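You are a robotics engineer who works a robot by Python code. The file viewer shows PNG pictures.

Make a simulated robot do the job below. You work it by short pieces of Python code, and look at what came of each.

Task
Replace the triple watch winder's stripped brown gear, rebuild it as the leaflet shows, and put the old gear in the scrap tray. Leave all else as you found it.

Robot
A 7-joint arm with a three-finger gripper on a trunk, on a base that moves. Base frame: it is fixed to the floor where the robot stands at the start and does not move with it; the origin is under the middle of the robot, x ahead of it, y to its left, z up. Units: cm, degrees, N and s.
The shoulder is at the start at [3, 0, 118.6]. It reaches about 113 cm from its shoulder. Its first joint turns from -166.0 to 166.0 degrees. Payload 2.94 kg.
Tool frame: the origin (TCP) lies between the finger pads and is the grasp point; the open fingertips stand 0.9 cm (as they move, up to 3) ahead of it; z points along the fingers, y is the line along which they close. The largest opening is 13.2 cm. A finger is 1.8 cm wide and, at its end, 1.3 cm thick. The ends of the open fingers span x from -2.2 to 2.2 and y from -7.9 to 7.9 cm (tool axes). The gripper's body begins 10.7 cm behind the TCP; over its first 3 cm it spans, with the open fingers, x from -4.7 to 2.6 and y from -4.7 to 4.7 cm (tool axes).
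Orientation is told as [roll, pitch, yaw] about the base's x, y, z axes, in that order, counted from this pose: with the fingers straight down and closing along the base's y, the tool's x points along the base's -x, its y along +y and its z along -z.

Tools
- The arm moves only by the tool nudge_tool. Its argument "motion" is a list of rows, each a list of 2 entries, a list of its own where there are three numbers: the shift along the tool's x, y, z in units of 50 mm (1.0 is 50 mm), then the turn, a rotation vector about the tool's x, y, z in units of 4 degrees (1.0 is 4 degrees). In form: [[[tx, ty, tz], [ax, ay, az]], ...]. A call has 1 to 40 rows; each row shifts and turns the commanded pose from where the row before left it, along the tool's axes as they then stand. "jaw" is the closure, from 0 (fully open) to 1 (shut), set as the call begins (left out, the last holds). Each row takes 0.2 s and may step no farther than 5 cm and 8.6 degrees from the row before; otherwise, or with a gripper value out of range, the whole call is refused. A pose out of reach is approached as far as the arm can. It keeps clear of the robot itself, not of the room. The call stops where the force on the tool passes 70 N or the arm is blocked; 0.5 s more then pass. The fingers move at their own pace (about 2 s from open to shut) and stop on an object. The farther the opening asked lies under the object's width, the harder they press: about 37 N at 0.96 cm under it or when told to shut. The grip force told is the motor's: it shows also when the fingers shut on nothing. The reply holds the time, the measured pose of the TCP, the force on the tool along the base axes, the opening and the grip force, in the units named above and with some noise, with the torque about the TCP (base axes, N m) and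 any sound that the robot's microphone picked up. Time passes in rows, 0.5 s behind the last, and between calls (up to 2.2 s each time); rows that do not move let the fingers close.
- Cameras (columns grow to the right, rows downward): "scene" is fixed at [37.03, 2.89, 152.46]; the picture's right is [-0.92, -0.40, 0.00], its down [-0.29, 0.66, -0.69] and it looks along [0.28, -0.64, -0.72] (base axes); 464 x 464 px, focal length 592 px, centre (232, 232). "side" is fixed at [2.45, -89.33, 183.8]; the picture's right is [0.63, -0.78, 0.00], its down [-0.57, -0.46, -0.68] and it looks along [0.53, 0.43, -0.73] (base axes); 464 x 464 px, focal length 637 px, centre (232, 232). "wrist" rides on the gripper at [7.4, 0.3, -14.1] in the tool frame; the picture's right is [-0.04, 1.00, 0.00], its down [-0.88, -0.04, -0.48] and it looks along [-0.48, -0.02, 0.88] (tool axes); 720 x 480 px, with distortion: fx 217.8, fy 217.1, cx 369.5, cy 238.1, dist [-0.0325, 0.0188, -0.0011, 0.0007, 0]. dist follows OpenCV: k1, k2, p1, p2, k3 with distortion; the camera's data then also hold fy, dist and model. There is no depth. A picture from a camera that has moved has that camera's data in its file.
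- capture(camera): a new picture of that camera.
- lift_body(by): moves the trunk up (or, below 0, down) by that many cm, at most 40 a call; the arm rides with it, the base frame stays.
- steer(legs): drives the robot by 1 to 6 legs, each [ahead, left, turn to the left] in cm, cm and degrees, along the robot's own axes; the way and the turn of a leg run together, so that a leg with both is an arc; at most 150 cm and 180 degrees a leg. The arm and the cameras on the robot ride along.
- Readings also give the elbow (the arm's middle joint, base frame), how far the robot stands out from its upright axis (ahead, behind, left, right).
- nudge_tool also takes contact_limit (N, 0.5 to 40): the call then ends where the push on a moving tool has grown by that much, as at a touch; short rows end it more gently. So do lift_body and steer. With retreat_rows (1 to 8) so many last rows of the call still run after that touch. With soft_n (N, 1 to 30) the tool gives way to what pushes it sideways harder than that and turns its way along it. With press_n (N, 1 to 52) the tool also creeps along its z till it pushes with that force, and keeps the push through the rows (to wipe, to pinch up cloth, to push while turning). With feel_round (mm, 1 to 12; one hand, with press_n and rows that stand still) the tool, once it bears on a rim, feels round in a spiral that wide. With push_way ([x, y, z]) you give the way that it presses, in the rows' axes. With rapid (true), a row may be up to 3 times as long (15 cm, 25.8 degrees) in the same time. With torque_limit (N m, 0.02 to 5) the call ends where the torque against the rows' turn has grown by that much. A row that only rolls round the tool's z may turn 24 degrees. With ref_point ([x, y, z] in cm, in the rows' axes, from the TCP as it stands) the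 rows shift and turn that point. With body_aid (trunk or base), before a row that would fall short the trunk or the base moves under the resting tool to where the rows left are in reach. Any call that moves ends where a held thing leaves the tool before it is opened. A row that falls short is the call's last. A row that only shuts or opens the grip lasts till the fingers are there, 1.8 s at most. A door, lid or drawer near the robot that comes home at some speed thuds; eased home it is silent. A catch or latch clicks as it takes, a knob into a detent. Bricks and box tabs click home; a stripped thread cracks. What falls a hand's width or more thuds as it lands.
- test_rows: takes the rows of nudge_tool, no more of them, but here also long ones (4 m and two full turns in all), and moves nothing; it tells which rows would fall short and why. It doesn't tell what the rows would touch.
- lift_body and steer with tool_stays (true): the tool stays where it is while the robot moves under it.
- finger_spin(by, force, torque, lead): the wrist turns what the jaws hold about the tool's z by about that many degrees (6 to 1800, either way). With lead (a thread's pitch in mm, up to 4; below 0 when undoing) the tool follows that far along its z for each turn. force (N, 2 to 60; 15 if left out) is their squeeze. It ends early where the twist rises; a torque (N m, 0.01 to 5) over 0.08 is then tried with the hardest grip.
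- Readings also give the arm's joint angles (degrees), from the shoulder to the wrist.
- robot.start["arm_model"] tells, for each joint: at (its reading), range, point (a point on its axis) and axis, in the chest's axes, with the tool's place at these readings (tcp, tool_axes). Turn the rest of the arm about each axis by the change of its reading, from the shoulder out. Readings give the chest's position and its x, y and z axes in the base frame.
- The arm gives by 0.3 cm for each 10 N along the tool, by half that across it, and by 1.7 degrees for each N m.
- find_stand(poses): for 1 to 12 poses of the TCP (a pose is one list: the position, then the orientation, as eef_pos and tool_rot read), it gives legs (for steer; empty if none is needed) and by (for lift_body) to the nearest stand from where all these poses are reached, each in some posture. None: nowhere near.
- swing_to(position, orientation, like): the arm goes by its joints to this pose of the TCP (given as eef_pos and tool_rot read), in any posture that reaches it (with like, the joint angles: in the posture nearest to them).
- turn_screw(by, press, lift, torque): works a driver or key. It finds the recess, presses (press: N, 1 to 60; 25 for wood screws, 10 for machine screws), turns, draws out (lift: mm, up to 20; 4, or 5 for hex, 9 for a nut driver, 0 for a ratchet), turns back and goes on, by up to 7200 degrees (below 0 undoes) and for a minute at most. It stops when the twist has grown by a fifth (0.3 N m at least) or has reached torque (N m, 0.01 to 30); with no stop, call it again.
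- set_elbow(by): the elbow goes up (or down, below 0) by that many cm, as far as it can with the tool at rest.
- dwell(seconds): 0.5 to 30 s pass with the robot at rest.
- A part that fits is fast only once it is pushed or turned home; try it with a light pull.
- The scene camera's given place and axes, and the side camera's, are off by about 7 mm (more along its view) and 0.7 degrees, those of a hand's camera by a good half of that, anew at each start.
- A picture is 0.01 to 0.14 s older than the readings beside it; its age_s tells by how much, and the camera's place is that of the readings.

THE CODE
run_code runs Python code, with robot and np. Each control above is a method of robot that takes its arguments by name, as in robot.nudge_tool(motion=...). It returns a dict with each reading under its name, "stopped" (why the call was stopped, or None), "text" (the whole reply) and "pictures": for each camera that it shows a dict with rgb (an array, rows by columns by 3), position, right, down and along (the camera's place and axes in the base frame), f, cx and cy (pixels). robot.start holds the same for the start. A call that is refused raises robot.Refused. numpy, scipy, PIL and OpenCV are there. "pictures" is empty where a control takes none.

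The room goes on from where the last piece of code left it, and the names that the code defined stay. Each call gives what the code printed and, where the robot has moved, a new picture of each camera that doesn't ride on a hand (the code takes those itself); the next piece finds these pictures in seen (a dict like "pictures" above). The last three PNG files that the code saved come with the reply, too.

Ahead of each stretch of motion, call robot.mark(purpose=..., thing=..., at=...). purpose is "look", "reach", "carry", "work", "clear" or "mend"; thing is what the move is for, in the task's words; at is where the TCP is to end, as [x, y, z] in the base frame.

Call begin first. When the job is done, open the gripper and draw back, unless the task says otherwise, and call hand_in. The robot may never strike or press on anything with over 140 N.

Request:
begin()

```text
The code runs in /workdir/runs/start0.
clock: 0.0
eef_pos: [32.02, -40.89, 110.61]
tool_rot: [0.0, 0.2, 0.0]
contact_force: [-0.5, 0.8, -0.7]
moment: [-0.02, -0.02, 0.01]
grip_width: 13.2
grip_force: 0.1
joint angles: [54.8, 2.7, 22.9, 101.6, 0.0, 52.7, -54.8]
elbow: [11.19, -11.94, 159.23]
trunk travel left (down, up): [-25.0, 29.0]
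robot x, y, heading: [-0.05, -0.29, -0.3]
stands out: [38.4, 27.0, 27.0, 49.8]
chest position: [0.31, -0.24, 118.55]
chest axes: [[1.0, 0.0, -0.0024], [0.0, 1.0, 0.0018], [0.0024, -0.0018, 1.0]]
at 0 s; pictures: scene, side
```

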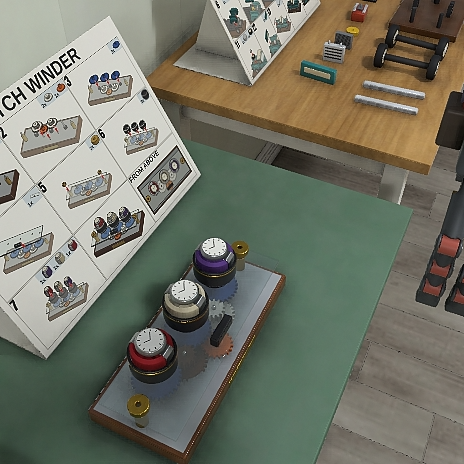

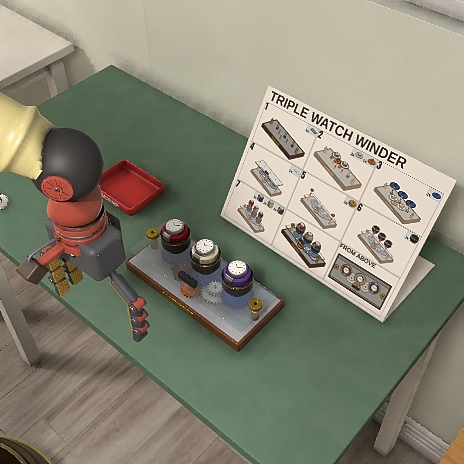

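```python
import numpy as np, cv2
from PIL import Image
print(robot.start.keys())
print(robot.start['arm_model'])
print(robot.start['text'])
P={}
for c in ['scene','side','wrist']:
    r=robot.capture(camera=c)
    P[c]=r['pictures'][c]
    print({k:v for k,v in P[c].items() if k!='rgb'})
def save(name,rgb,box=None,s=2):
    im=Image.fromarray(rgb)
    if box: im=im.crop(box)
    im=im.resize((int(im.width*s),int(im.height*s)),Image.LANCZOS)
    im.save(name)
save('a.png',P['scene']['rgb'],None,2.5)
save('b.png',P['side']['rgb'],None,2.5)
save('c.png',P['wrist']['rgb'],None,2)
```

```text
dict_keys(['stopped', 'text', 'clock', 'eef_pos', 'tool_rot', 'contact_force', 'moment', 'grip_width', 'grip_force', 'joint angles', 'elbow', 'trunk travel left (down, up)', 'robot x, y, heading', 'stands out', 'chest position', 'chest axes', 'pictures', 'arm_model'])
{'at': [54.76, 2.68, 22.94, 101.58, 0.05, 52.73, -54.79], 'range': [[-164.0, 164.0], [-84.0, 118.0], [-26.0, 95.0], [2.0, 147.0], [-164.0, 164.0], [-115.0, 115.0], [-172.0, 172.0]], 'point': [[2.76, 0.18, -17.69], [2.71, 0.21, 0.11], [3.26, -0.6, 22.45], [10.96, -11.52, 40.86], [18.49, -22.18, 36.22], [31.43, -40.47, 19.32], [31.46, -40.49, 12.32]], 'axis': [[0.0024, -0.0018, -1.0], [0.8168, 0.577, 0.0009], [0.8168, 0.577, 0.0009], [0.8168, 0.577, 0.0009], [0.4611, -0.6518, -0.6022], [0.8171, 0.5766, 0.0016], [0.0038, -0.0026, -1.0]], 'slides': [False, False, False, False, False, False, False], 'tcp': [31.53, -40.54, -7.48], 'tool_axes': [[-1.0, -0.0001, -0.0038], [-0.0001, 1.0, -0.0026], [0.0038, -0.0026, -1.0]]}
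clock: 0.0
eef_pos: [32.02, -40.89, 110.61]
tool_rot: [0.0, 0.2, 0.0]
contact_force: [-0.5, 0.8, -0.7]
moment: [-0.02, -0.02, 0.01]
grip_width: 13.2
grip_force: 0.1
joint angles: [54.8, 2.7, 22.9, 101.6, 0.0, 52.7, -54.8]
elbow: [11.19, -11.94, 159.23]
trunk travel left (down, up): [-25.0, 29.0]
robot x, y, heading: [-0.05, -0.29, -0.3]
stands out: [38.4, 27.0, 27.0, 49.8]
chest position: [0.31, -0.24, 118.55]
chest axes: [[1.0, 0.0, -0.0024], [0.0, 1.0, 0.0018], [0.0024, -0.0018, 1.0]]
{'position': array([ 37.03,   2.89, 152.46]), 'right': array([-0.9169, -0.399 ,  0.    ]), 'down': array([-0.2877,  0.661 , -0.693 ]), 'along': array([ 0.2765, -0.6355, -0.7209]), 'f': 592.5, 'cx': 232.0, 'cy': 232.0, 'age_s': 0.074}
{'position': array([  2.45, -89.33, 183.8 ]), 'right': array([ 0.6266, -0.7794,  0.    ]), 'down': array([-0.5688, -0.4573, -0.6836]), 'along': array([ 0.5328,  0.4283, -0.7299]), 'f': 637.4, 'cx': 232.0, 'cy': 232.0, 'age_s': 0.097}
{'position': array([ 24.67, -40.74, 124.73]), 'right': array([4.310e-02, 9.991e-01, 1.000e-04]), 'down': array([ 0.8793, -0.0379,  0.4748]), 'along': array([ 0.4743, -0.0203, -0.8801]), 'f': 217.8, 'cx': 369.5, 'cy': 238.1, 'fy': 217.1, 'dist': array([-0.0325,  0.0188, -0.0011,  0.0007,  0.    ]), 'model': 'radial', 'age_s': 0.038}
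at 0 s; pictures: a.png, b.png, c.png
```

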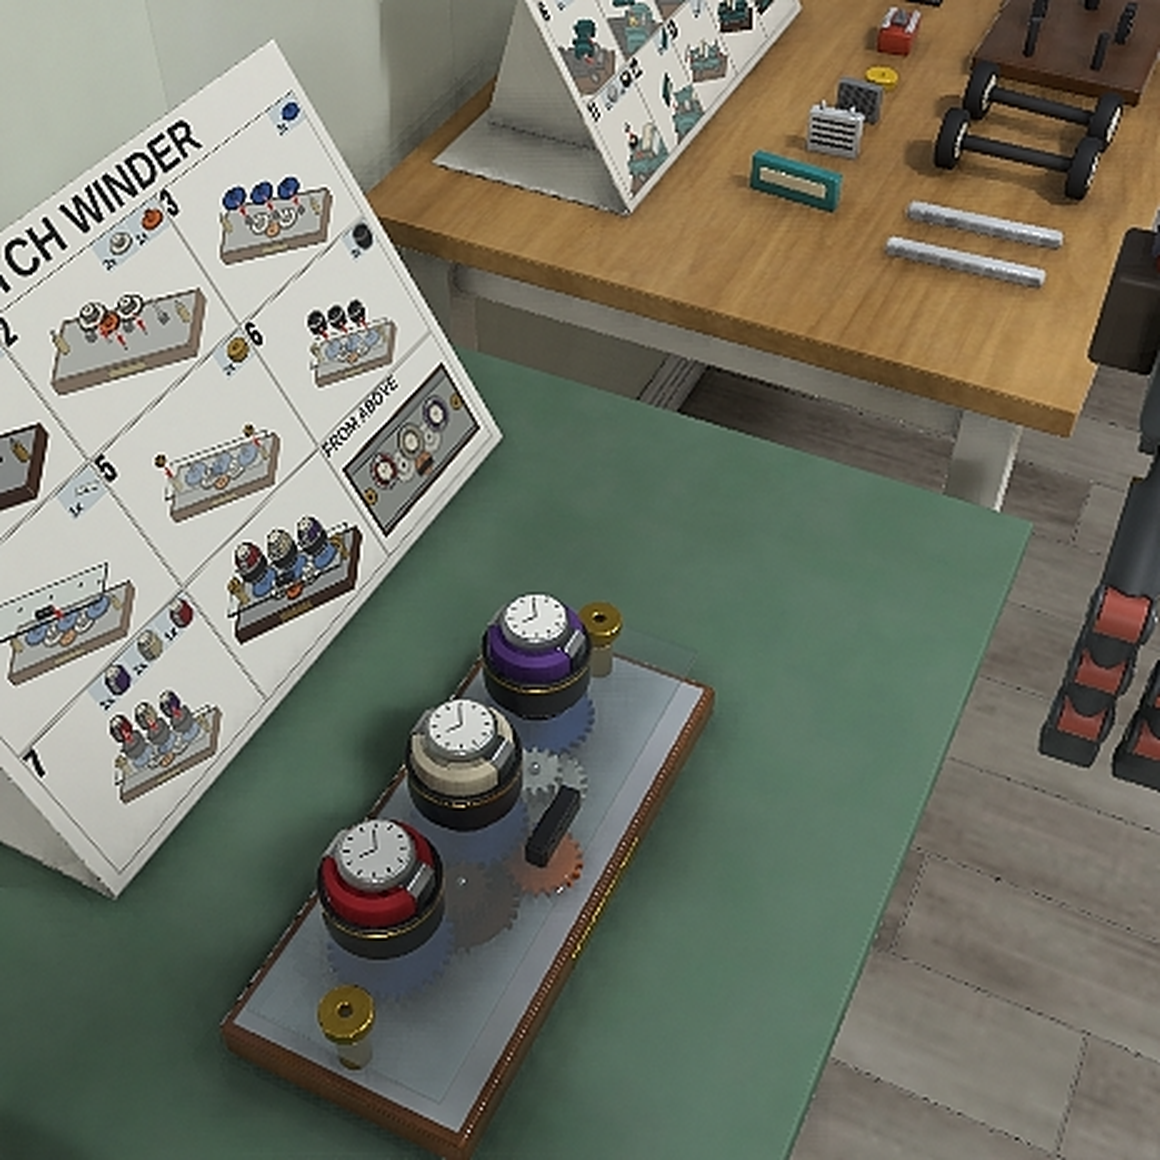

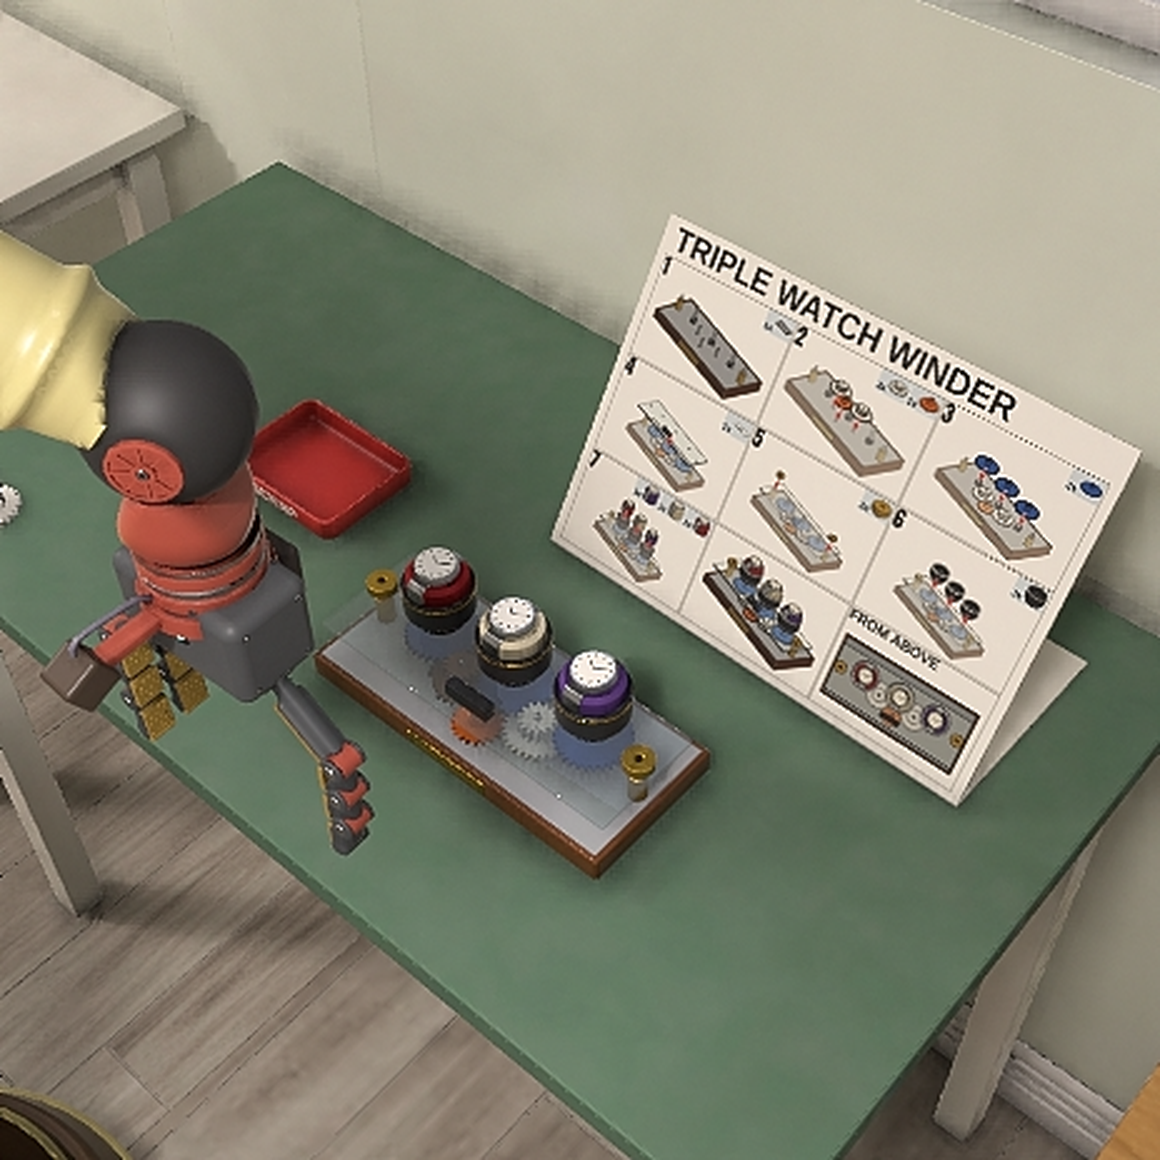

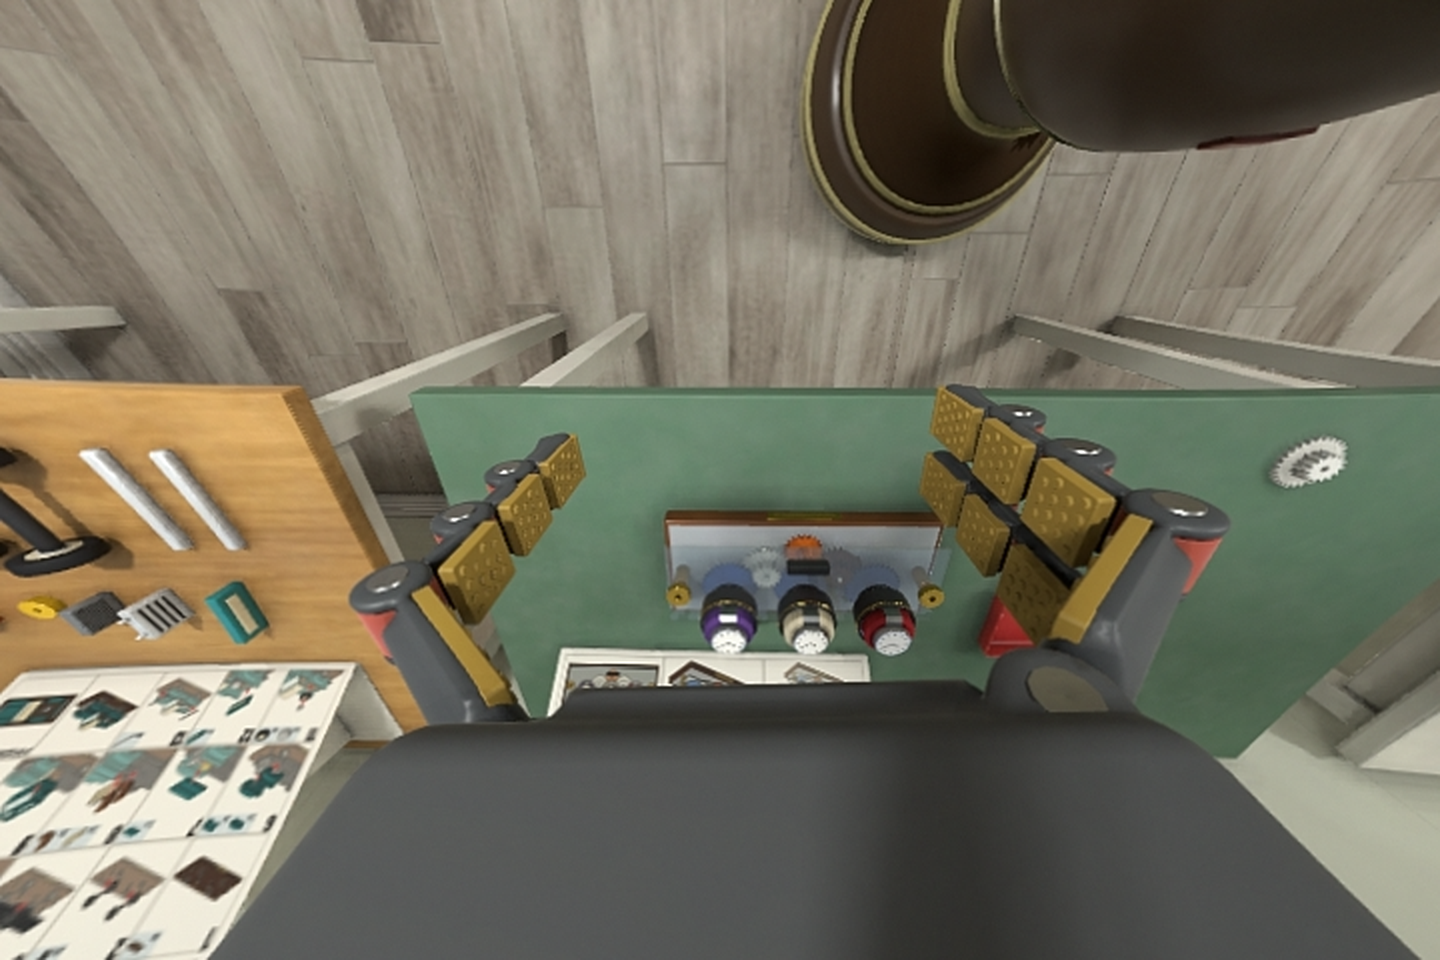

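```python
def avg(c,n=8):
    L=[robot.capture(camera=c)['pictures'][c] for i in range(n)]
    d=dict(L[-1]); d['rgb']=np.clip(np.mean([l['rgb'].astype(float) for l in L],0)+.5,0,255).astype(np.uint8)
    return d
S0=avg('scene',12); D0=avg('side',12); W0=avg('wrist',12)
# rectify leaflet from side
src=np.float32([[672,214],[1141,452],[958,806],[551,540]])/2.5
dst=np.float32([[0,0],[1500,0],[1500,1150],[0,1150]])
H=cv2.getPerspectiveTransform(src-0.5,dst)
Image.fromarray(cv2.warpPerspective(D0['rgb'],H,(1500,1150),flags=cv2.INTER_CUBIC)).save('a.png')
save('b.png',S0['rgb'],(0,10,210,360),4.5)
save('c.png',S0['rgb'],(80,220,300,464),5.5)
```

```text
at 0 s; pictures: a.png, b.png, c.png
```

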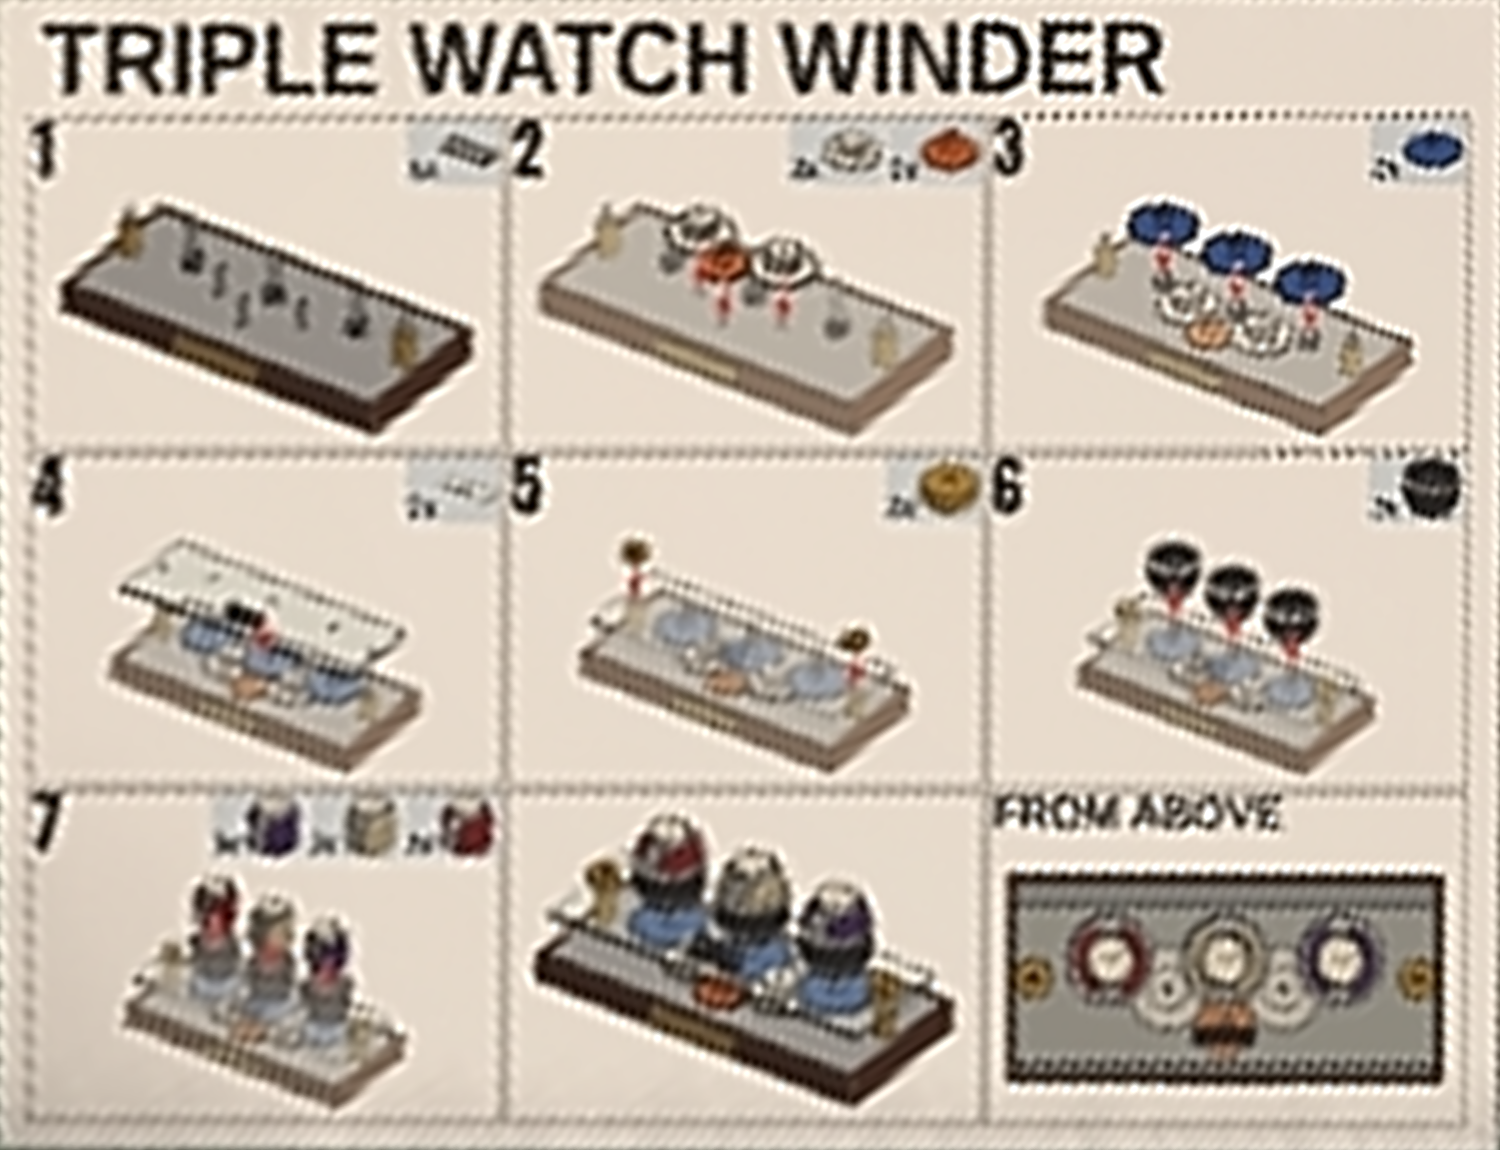

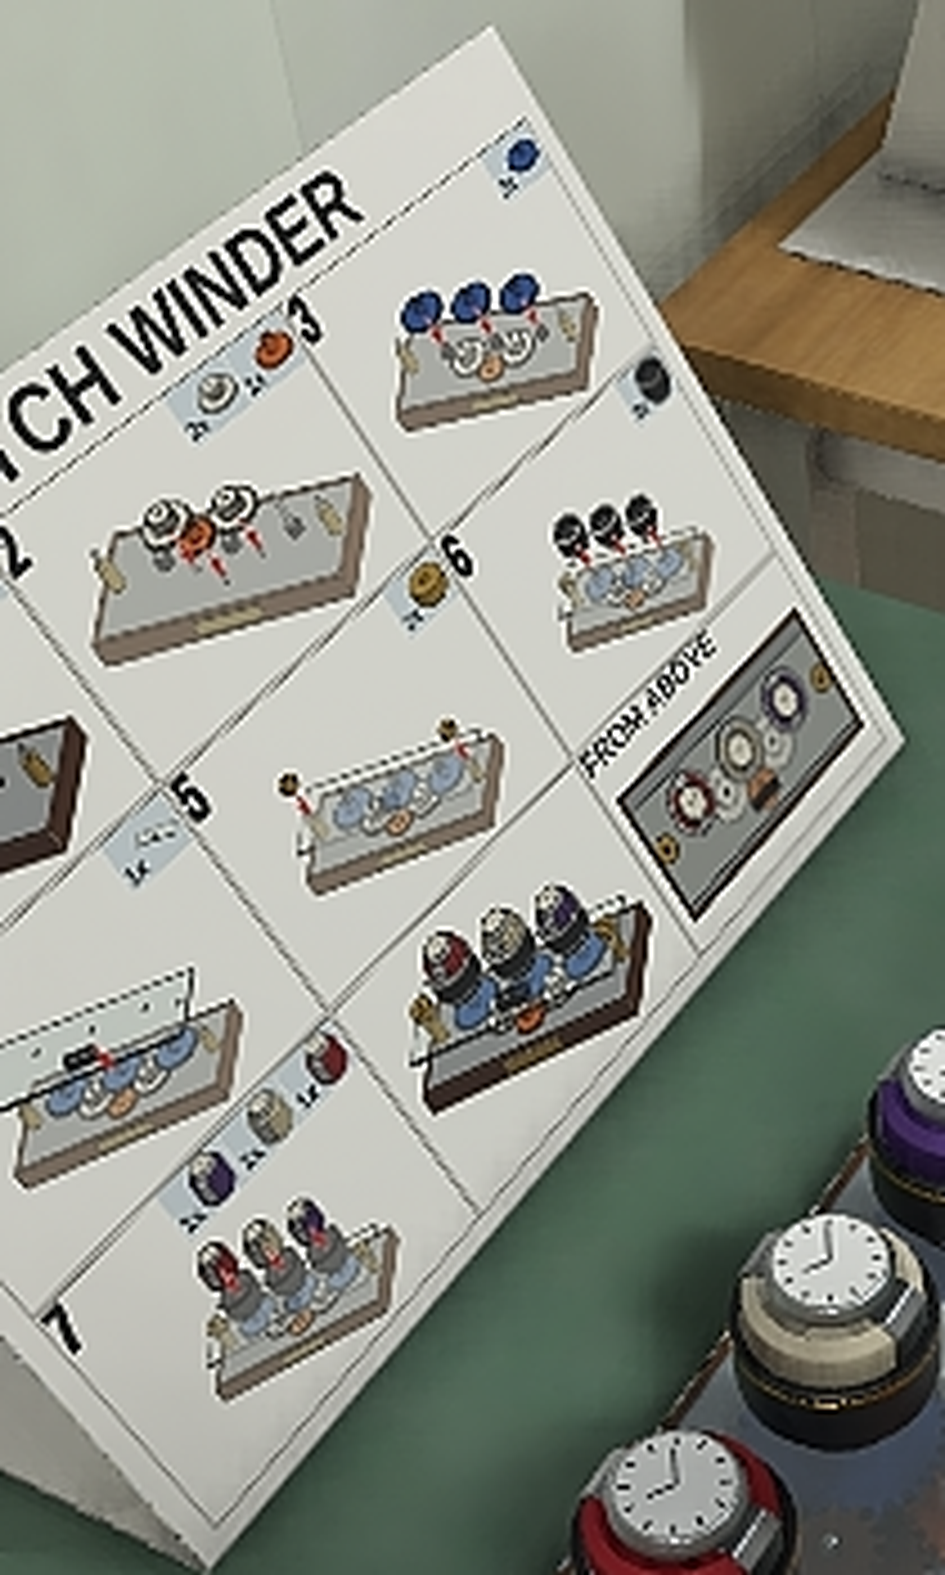

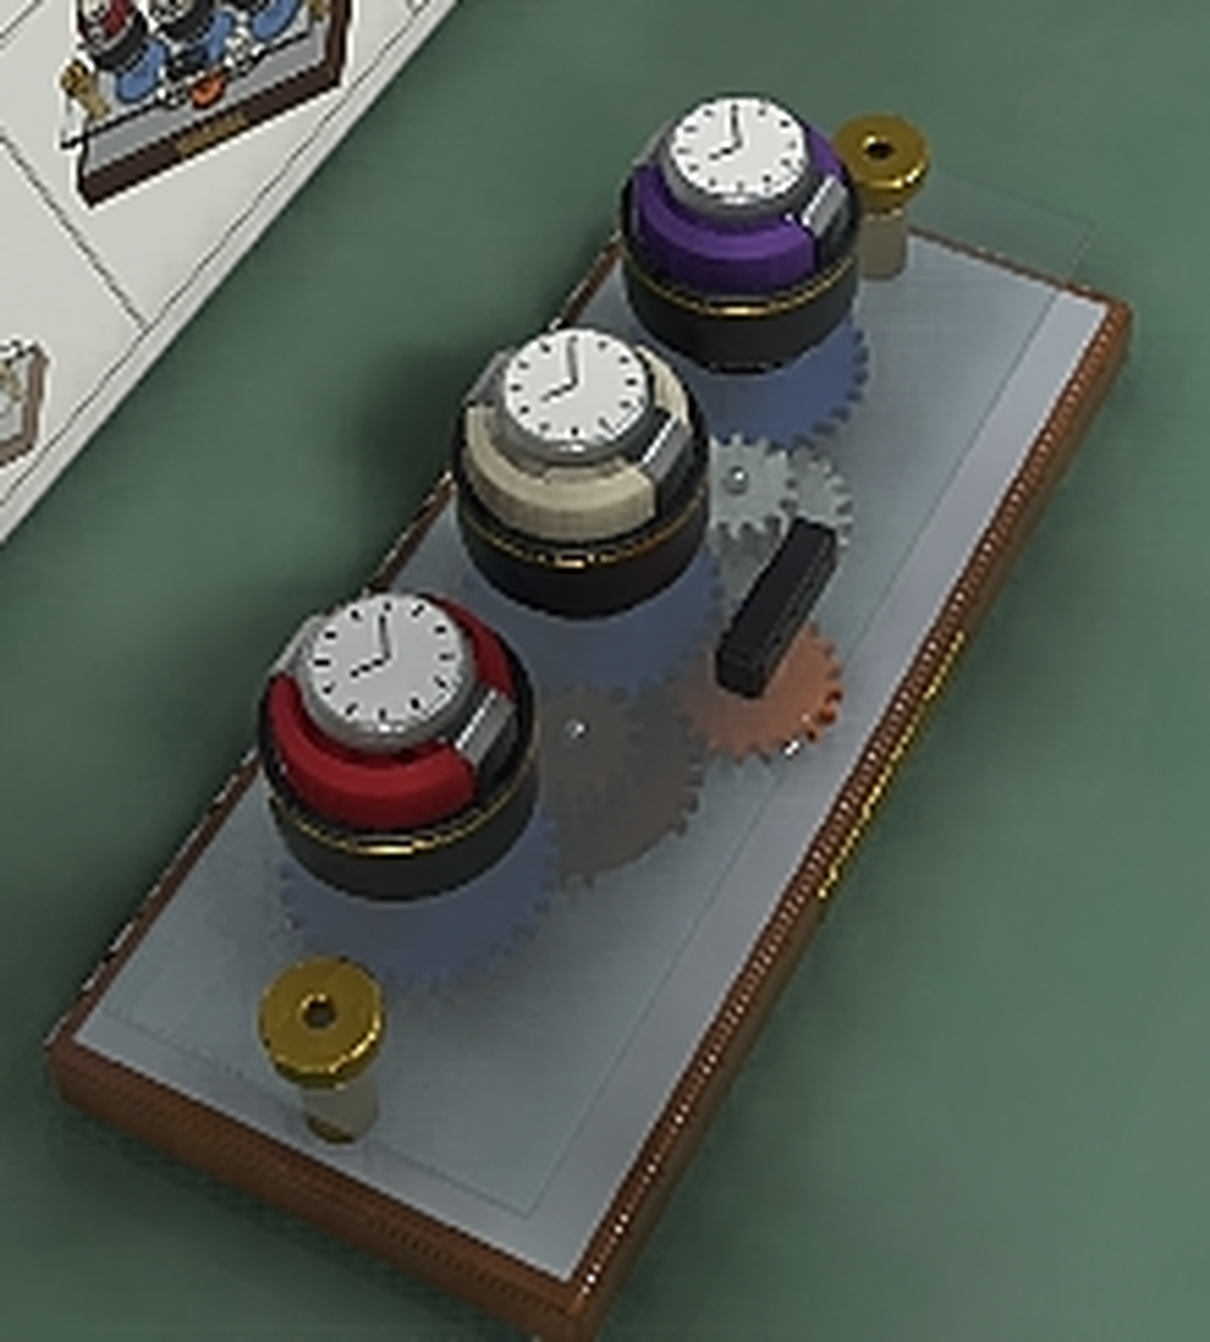

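```python
save('a.png',D0['rgb'],(115,205,295,360),7)
save('b.png',W0['rgb'],(320,245,490,340),8)
save('c.png',W0['rgb'],(620,205,690,260),12)
```

```text
at 0 s; pictures: a.png, b.png, c.png
```

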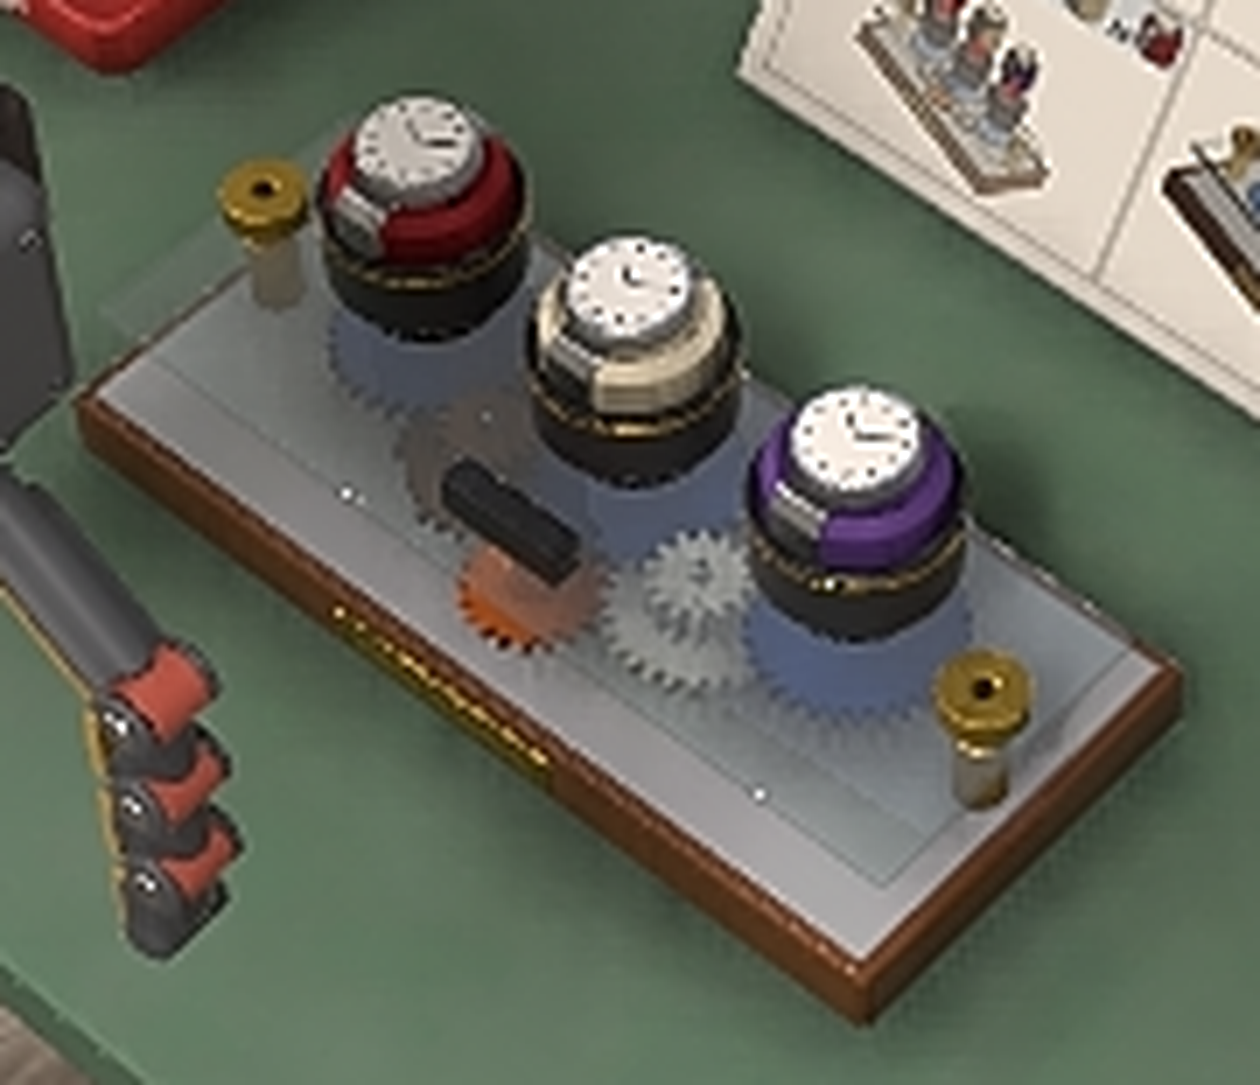

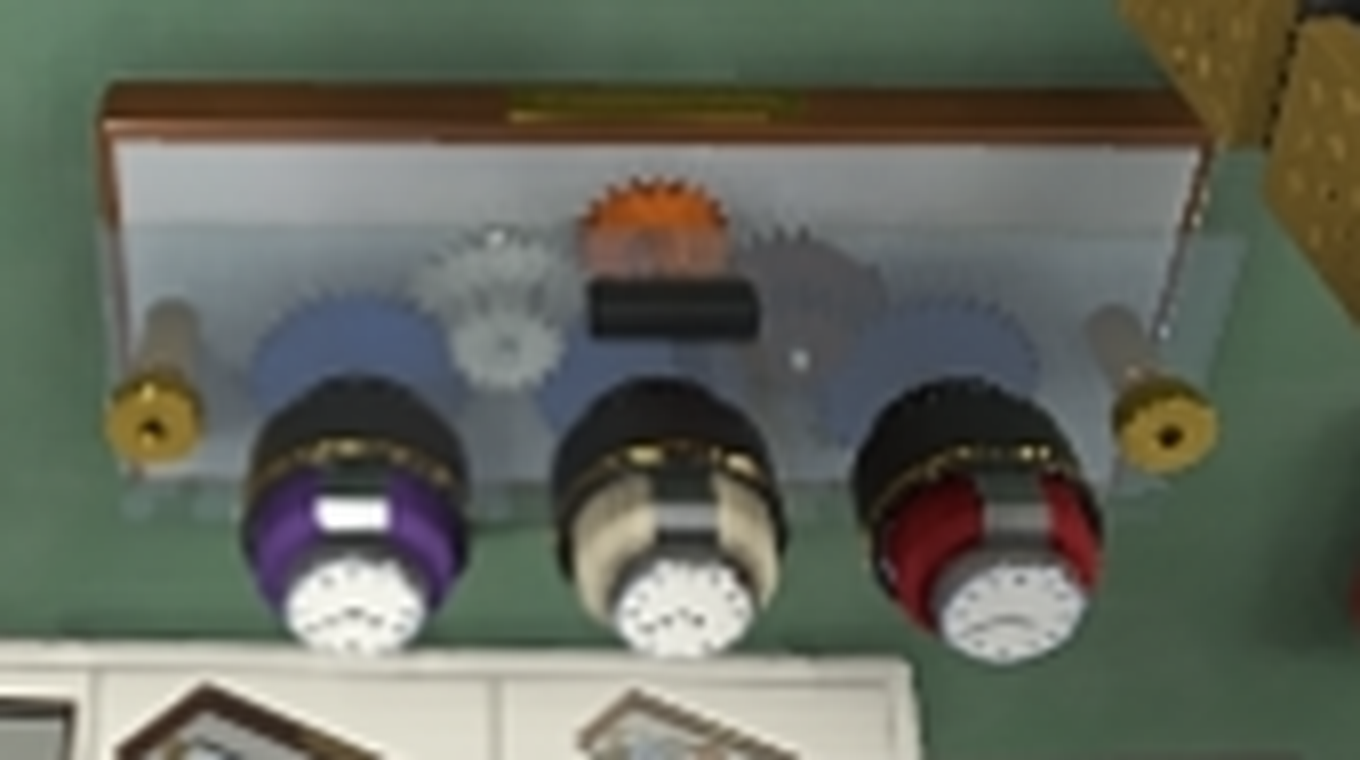

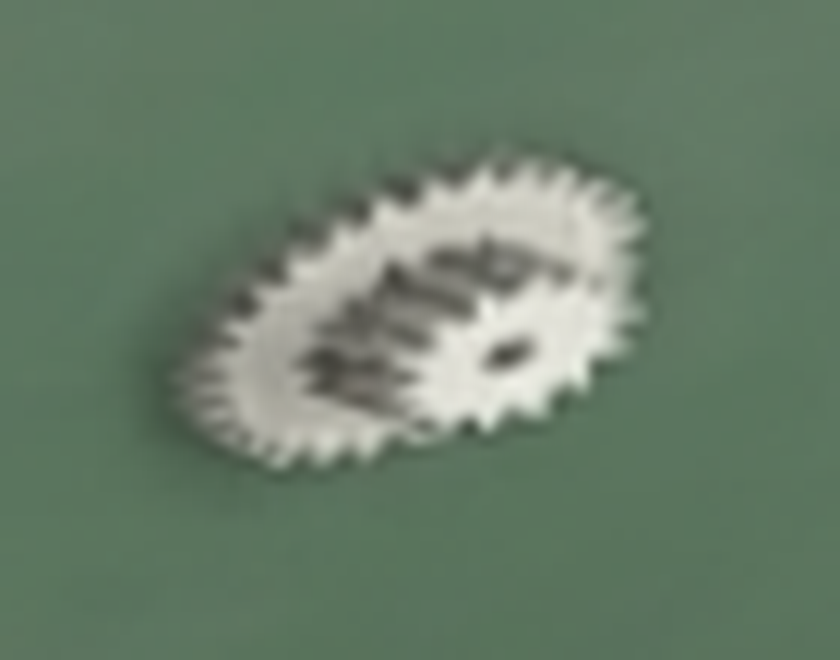

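```python
from scipy.spatial.transform import Rotation as Rot
from scipy.optimize import least_squares
np.set_printoptions(precision=2,suppress=True,linewidth=160)
def camR(c):
    M=np.array([c['right'],c['down'],c['along']],float)
    U,_,Vt=np.linalg.svd(M); return U@Vt
def proj(c,X):
    X=np.atleast_2d(np.array(X,float)); Y=(X-c['position'])@camR(c).T
    x=Y[:,0]/Y[:,2]; y=Y[:,1]/Y[:,2]
    if 'dist' in c:
        k1,k2,p1,p2,k3=c['dist']; r2=x*x+y*y; g=1+k1*r2+k2*r2*r2+k3*r2**3
        x,y=x*g+2*p1*x*y+p2*(r2+2*x*x), y*g+p1*(r2+2*y*y)+2*p2*x*y
    return np.stack([c['cx']+c['f']*x,c['cy']+c.get('fy',c['f'])*y],1)
def ray(c,uv):
    x0=(uv[0]-c['cx'])/c['f']; y0=(uv[1]-c['cy'])/c.get('fy',c['f']); x,y=x0,y0
    if 'dist' in c:
        k1,k2,p1,p2,k3=c['dist']
        for i in range(30):
            r2=x*x+y*y; g=1+k1*r2+k2*r2*r2+k3*r2**3
            x=(x0-(2*p1*x*y+p2*(r2+2*x*x)))/g; y=(y0-(p1*(r2+2*y*y)+2*p2*x*y))/g
    d=camR(c).T@np.array([x,y,1.]); return d/np.linalg.norm(d)
def onz(c,uv,z):
    d=ray(c,uv); return c['position']+d*(z-c['position'][2])/d[2]
def tri(obs):
    A=np.zeros((3,3));b=np.zeros(3)
    for c,uv in obs:
        d=ray(c,uv);M=np.eye(3)-np.outer(d,d);A+=M;b+=M@c['position']
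    X=np.linalg.solve(A,b)
    return X,[ (proj(c,X)[0]-uv).round(1).tolist() for c,uv in obs]
s_=lambda u,v:np.array([80+u/5.5,220+v/5.5])
d_=lambda u,v:np.array([115+u/7,205+v/7])
w_=lambda u,v:np.array([320+u/8,245+v/8])
K={
'nutL':(s_(320,1013),d_(263,189),w_(1170,436)),
'nutR':(s_(879,149),d_(984,688),w_(153,430)),
'red':(s_(386,659),d_(415,142),w_(1012,612)),
'cream':(s_(575,385),d_(628,287),w_(684,610)),
'purple':(s_(739,147),d_(856,437),w_(355,607)),
'pinL':(s_(576,729),d_(486,415),w_(799,359)),
'pinR':(s_(738,479),d_(701,571),w_(506,345)),
'plateFL':(s_(570,1279),d_(97,395),w_(1203,148)),
'plateFR':(s_(1112,308),d_(862,960),w_(113,141)),
'glassFL':(s_(528,1218),d_(101,312),w_(1248,236)),
'glassFR':(s_(1095,222),d_(884,886),None),
'plateBL':(s_(74,1040),None,None),
'plateBR':(None,d_(1160,668),None),
}
for k,v in K.items():
    o=[(c,u) for c,u in zip([S0,D0,W0],v) if u is not None]
    if len(o)>1: print(k,*tri(o), '| sd',tri(o[:2])[0])
```

```text
nutL [ 59.62 -22.19  90.76] [[-1.3, 2.8], [-3.3, 1.9], [-2.8, 3.5]] | sd [ 59.89 -22.56  91.01]
nutR [ 58.66 -49.08  90.36] [[-1.4, 2.3], [-2.3, 3.3], [-1.6, 3.8]] | sd [ 58.76 -49.23  90.97]
red [ 60.63 -27.65  95.45] [[-1.7, 3.0], [-3.0, 2.0], [-2.8, 3.6]] | sd [ 60.82 -28.02  95.78]
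cream [ 60.34 -35.66  95.31] [[-1.8, 3.0], [-2.7, 2.2], [-2.5, 3.7]] | sd [ 60.45 -35.98  95.76]
purple [ 60.07 -43.68  95.2 ] [[-1.9, 2.7], [-2.4, 2.9], [-2.0, 4.0]] | sd [ 60.14 -43.91  95.78]
pinL [ 58.62 -31.54  88.46] [[-1.3, 2.7], [-2.9, 2.6], [-2.1, 3.7]] | sd [ 58.83 -31.84  88.91]
pinR [ 58.31 -39.59  88.01] [[-1.3, 3.0], [-3.0, 3.2], [-2.1, 4.3]] | sd [ 58.5  -39.87  88.63]
plateFL [ 53.41 -20.85  86.49] [[-0.6, 2.8], [-4.1, 1.7], [-3.4, 3.8]] | sd [ 53.8  -21.24  86.6 ]
plateFR [ 52.29 -49.99  86.05] [[-1.1, 2.2], [-3.0, 3.6], [-1.6, 4.2]] | sd [ 52.52 -50.15  86.64]
glassFL [ 54.16 -20.66  89.25] [[-1.3, 2.1], [-4.3, 1.7], [-3.5, 3.6]] | sd [ 54.53 -21.05  89.33]
glassFR [ 53.19 -50.36  89.47] [[-1.6, -1.5], [-1.2, 1.2]] | sd [ 53.19 -50.36  89.47]
at 0 s; pictures: none, as the robot has not moved
```

```python
K['tabFR']=(np.array([1031,523])/2.5,None,np.array([411,395])/2)
K['leafBR']=(np.array([503,436])/2.5,np.array([958,806])/2.5,np.array([561,648])/2)
K['leafBL']=(np.array([117,897])/2.5,np.array([551,540])/2.5,np.array([867,656])/2)
K['leafTR']=(np.array([274,39])/2.5,np.array([1141,452])/2.5,None)
def pert(c,p):
    d=dict(c); R=Rot.from_rotvec(np.radians(p[3:6])).as_matrix()
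    M=camR(c)@R.T
    d['position']=c['position']+p[:3]; d['right'],d['down'],d['along']=M
    return d
keys=[k for k in K if sum(u is not None for u in K[k])>1]
X0=np.array([tri([(c,u) for c,u in zip([S0,D0,W0],K[k]) if u is not None])[0] for k in keys])
def res(p):
    cs=[pert(c,p[6*i:6*i+6]) for i,c in enumerate([S0,D0,W0])]
    X=p[18:].reshape(-1,3); r=[]
    for k,x in zip(keys,X):
        for c,u in zip(cs,K[k]):
            if u is not None: r+=list((proj(c,x)[0]-u)/0.4)
    r+=list(p[:18]/np.array([.5]*3+[.5]*3+[.5]*3+[.5]*3+[.27]*3+[.27]*3))
    return np.array(r)
o=least_squares(res,np.r_[np.zeros(18),X0.ravel()],loss='soft_l1')
print(o.x[:18].reshape(3,6),o.cost)
for k,x in zip(keys,o.x[18:].reshape(-1,3)): print(k,x)
Sc,Dc,Wc=[pert(c,o.x[6*i:6*i+6]) for i,c in enumerate([S0,D0,W0])]
zt=o.x[18:].reshape(-1,3)[keys.index('tabFR')][2]
print('zt',zt)
for n,u in dict(tabBL=(279,162),tabF1=(0,620),tabF2=(640,1160),tabR=(1160,742),trayA=(312,401),trayB=(410,462),trayC=(328,528),gear=(2,503)).items():
    print(n,onz(Dc,np.array(u)/2.5,zt+(2 if 'tray' in n else 0)))
print('gear w',onz(Wc,(620+510/12,205+353/12),zt+2),onz(Wc,(620+410/12,205+312/12),zt+.6))
print(onz(Wc,(720,197),zt),onz(Wc,(618,378),zt))
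```

```text
[[-0.56  0.17 -0.15  0.15  0.17 -0.24]
 [-0.31 -0.05 -0.13  0.57  0.77 -0.06]
 [ 0.26 -0.03  0.08 -0.17 -0.03  0.05]] 8.787096090849442
nutL [ 58.55 -22.03  91.16]
nutR [ 57.39 -48.59  90.91]
red [ 59.5  -27.48  95.84]
cream [ 59.13 -35.39  95.76]
purple [ 58.8  -43.3   95.69]
pinL [ 57.48 -31.27  88.95]
pinR [ 57.11 -39.25  88.6 ]
plateFL [ 52.46 -20.64  86.87]
plateFR [ 51.14 -49.47  86.62]
glassFL [ 53.16 -20.45  89.62]
glassFR [ 51.84 -49.69  89.41]
tabFR [ 36.76 -74.05  83.51]
leafBR [ 72.43 -67.19  84.38]
leafBL [ 75.08 -25.59  84.66]
leafTR [ 87.2  -68.22 110.07]
zt 83.50895149216169
tabBL [103.37  37.9   83.51]
tabF1 [40.01  5.9  83.51]
tabF2 [ 36.5  -64.68  83.51]
tabR [ 88.   -76.31  83.51]
trayA [74.72  3.25 85.51]
trayB [74.19 -9.83 85.51]
trayC [63.62 -9.92 85.51]
gear [48.97 17.38 83.51]
gear w [47.79 17.28 85.51] [47.71 17.32 84.11]
[41.19 24.61 83.51] [103.21  37.67  83.51]
at 0 s; pictures: none, as the robot has not moved
```

```python
r=robot.capture(camera='wrist'); print(r.keys()); print(r['text'])
L=[robot.capture(camera='wrist') for i in range(10)]
if 'eef_pos' in r:
    print(np.array([l['eef_pos'] for l in L]).std(0),np.array([l['tool_rot'] for l in L]).std(0),np.array([l['contact_force'] for l in L]).std(0))
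print(np.array([l['pictures']['wrist']['position'] for l in L]).std(0), np.array([l['pictures']['wrist']['along'] for l in L]).std(0)*57.3)
R0=np.diag([-1.,1,-1])
def Rof(rpy): return Rot.from_euler('xyz',rpy,degrees=True).as_matrix()@R0
def rpyof(R): return Rot.from_matrix(R@R0.T).as_euler('xyz',degrees=True)
YAW=-92.5
class St: pass
st=St(); st.p=np.array(robot.start['eef_pos'],float); st.R=Rof(robot.start['tool_rot']); st.last=robot.start
def rows_from(poses,p=None,R=None):
    p=st.p.copy() if p is None else p; R=st.R.copy() if R is None else R
    rows=[]
    for q,Q in poses:
        t=R.T@(q-p)/5; a=np.degrees(Rot.from_matrix(R.T@Q).as_rotvec())/4
        rows.append([[float(x) for x in t],[float(x) for x in a]]); p,R=q,Q
    return rows
def plan(wps,rpy=None,v=20.,acc=40.,rad=3.,vend=0.,v0=0.,rotspan=(0,1),w=7.5):
    """smooth polyline from the commanded pose through wps, corners rounded; list of poses 0.2 s apart"""
    pts=[st.p.copy()]+[np.array(x,float) for x in wps]
    dense=[pts[0]]
    for i in range(1,len(pts)-1):
        a,b,c=pts[i-1],pts[i],pts[i+1]
        ri=rad[i-1] if hasattr(rad,'__len__') else rad
        la,lc=np.linalg.norm(a-b),np.linalg.norm(c-b)
        ra=min(ri,la*(1 if i==1 else .5)); rc=min(ri,lc*(1 if i==len(pts)-2 else .5))
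        A=b+(a-b)/la*ra; C=b+(c-b)/lc*rc
        for t in np.linspace(0,1,15): dense.append((1-t)**2*A+2*t*(1-t)*b+t*t*C)
    dense.append(pts[-1]); dense=np.array(dense)
    s=np.r_[0,np.cumsum(np.linalg.norm(np.diff(dense,axis=0),axis=1))]; Lt=max(s[-1],1e-6)
    Rt=st.R if rpy is None else Rof(rpy)
    rv=Rot.from_matrix(st.R.T@Rt).as_rotvec(); ang=np.degrees(np.linalg.norm(rv))
    ss=np.linspace(0,Lt,400); sm=(ss[1:]+ss[:-1])/2
    if ang>1: v=min(v,w/0.2*Lt*(rotspan[1]-rotspan[0])/ang)
    vv=np.minimum(v,np.minimum(np.sqrt(v0**2+2*acc*sm),np.sqrt(vend**2+2*acc*(Lt-sm))))
    tt=np.r_[0,np.cumsum(np.diff(ss)/vv)]
    n=max(1,int(np.ceil(tt[-1]/0.2)))
    out=[]
    for k in range(1,n+1):
        sk=np.interp(tt[-1]*k/n,tt,ss)
        q=np.array([np.interp(sk,s,dense[:,j]) for j in range(3)])
        f=np.clip((sk/Lt-rotspan[0])/(rotspan[1]-rotspan[0]),0,1)
        out.append((q,st.R@Rot.from_rotvec(rv*f).as_matrix()))
    return out
def show(r):
    print('t',r['clock'],'pos',r['eef_pos'],'rot',r['tool_rot'],'F',r['contact_force'],'M',r['moment'],'w',r['grip_width'],'gf',r['grip_force'],'stop',r['stopped'])
    ex=[l for l in r['text'].split('\n') if l.split(':')[0] not in ('clock','eef_pos','tool_rot','contact_force','moment','grip_width','grip_force','joint angles','elbow','trunk travel left (down, up)','robot x, y, heading','stands out','chest position','chest axes')]
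    if ex: print('   ',ex)
def run(poses,**kw):
    r=robot.nudge_tool(motion=rows_from(poses),**kw)
    st.p,st.R=poses[-1][0].copy(),poses[-1][1].copy(); st.last=r
    if r['stopped'] or 'press_n' in kw or 'soft_n' in kw:
        st.p=np.array(r['eef_pos'],float)
    show(r); return r
def go(wps,rpy=None,jaw=None,pk={},**kw):
    if jaw is not None: kw['jaw']=jaw
    return run(plan(wps,rpy,**pk),**kw)
def hold(n=1,**kw): return run([(st.p.copy(),st.R.copy())]*n,**kw)
ps=plan([[59.5,-27.5,106],[59.5,-27.5,90],[45,-60,88],[48,17,88],[69,-4,92]],[0,0,YAW],rotspan=(0,.2))
print(len(ps))
print(robot.test_rows(motion=rows_from(ps[::2]))['text'])
```

```text
dict_keys(['stopped', 'text', 'taken', 'pictures'])
taken
[0. 0. 0.] [0. 0. 0.]
64
every row is in reach
at 0 s; pictures: scene, side
```

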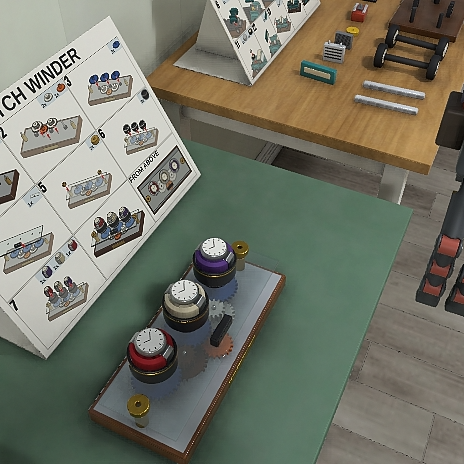

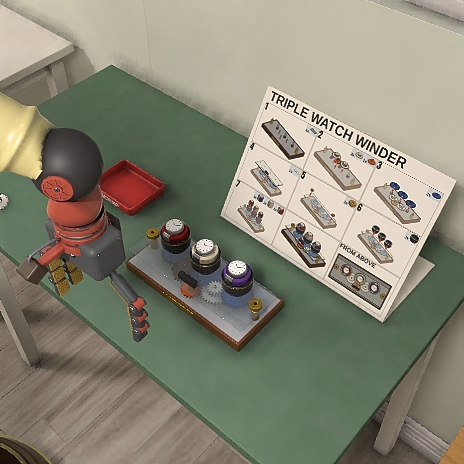

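```python
V=[dict(name='start',W=W0,S=S0,D=D0,r=robot.start)]
def snap(name,n=3,fixed=True):
    d=dict(name=name,W=avg('wrist',n),r=st.last,cmd=(st.p.copy(),st.R.copy()))
    if fixed: d['S']=avg('scene',n); d['D']=avg('side',n)
    V.append(d); return d
robot.mark(purpose='reach',thing='purple watch',at=[58.8,-43.3,102.5])
go([[49,-42.4,106.5]],[0,0,-55],jaw=0.40)
a=snap('mid',6)
go([[58.8,-43.3,102.5]],[0,0,YAW])
b=snap('overPurple',6)
save('a.png',a['W']['rgb'],None,2); save('b.png',b['W']['rgb'],None,2)
```

```text
t 3.1 pos [49.02, -42.27, 106.82] rot [0.1, -0.1, -55.0] F [0.1, -0.4, -0.7] M [0.01, -0.02, 0.02] w 7.96 gf 0.1 stop None
    ["joints allow a turn about the tool's z of: [160.0, -180.0]"]
t 5.0 pos [58.75, -43.13, 102.82] rot [0.0, 0.2, -92.3] F [-0.4, 0.0, 0.5] M [-0.02, -0.01, 0.02] w 7.96 gf 0.0 stop None
    ["joints allow a turn about the tool's z of: [110.0, -220.0]"]
at 5 s; pictures: scene, side, a.png, b.png
```

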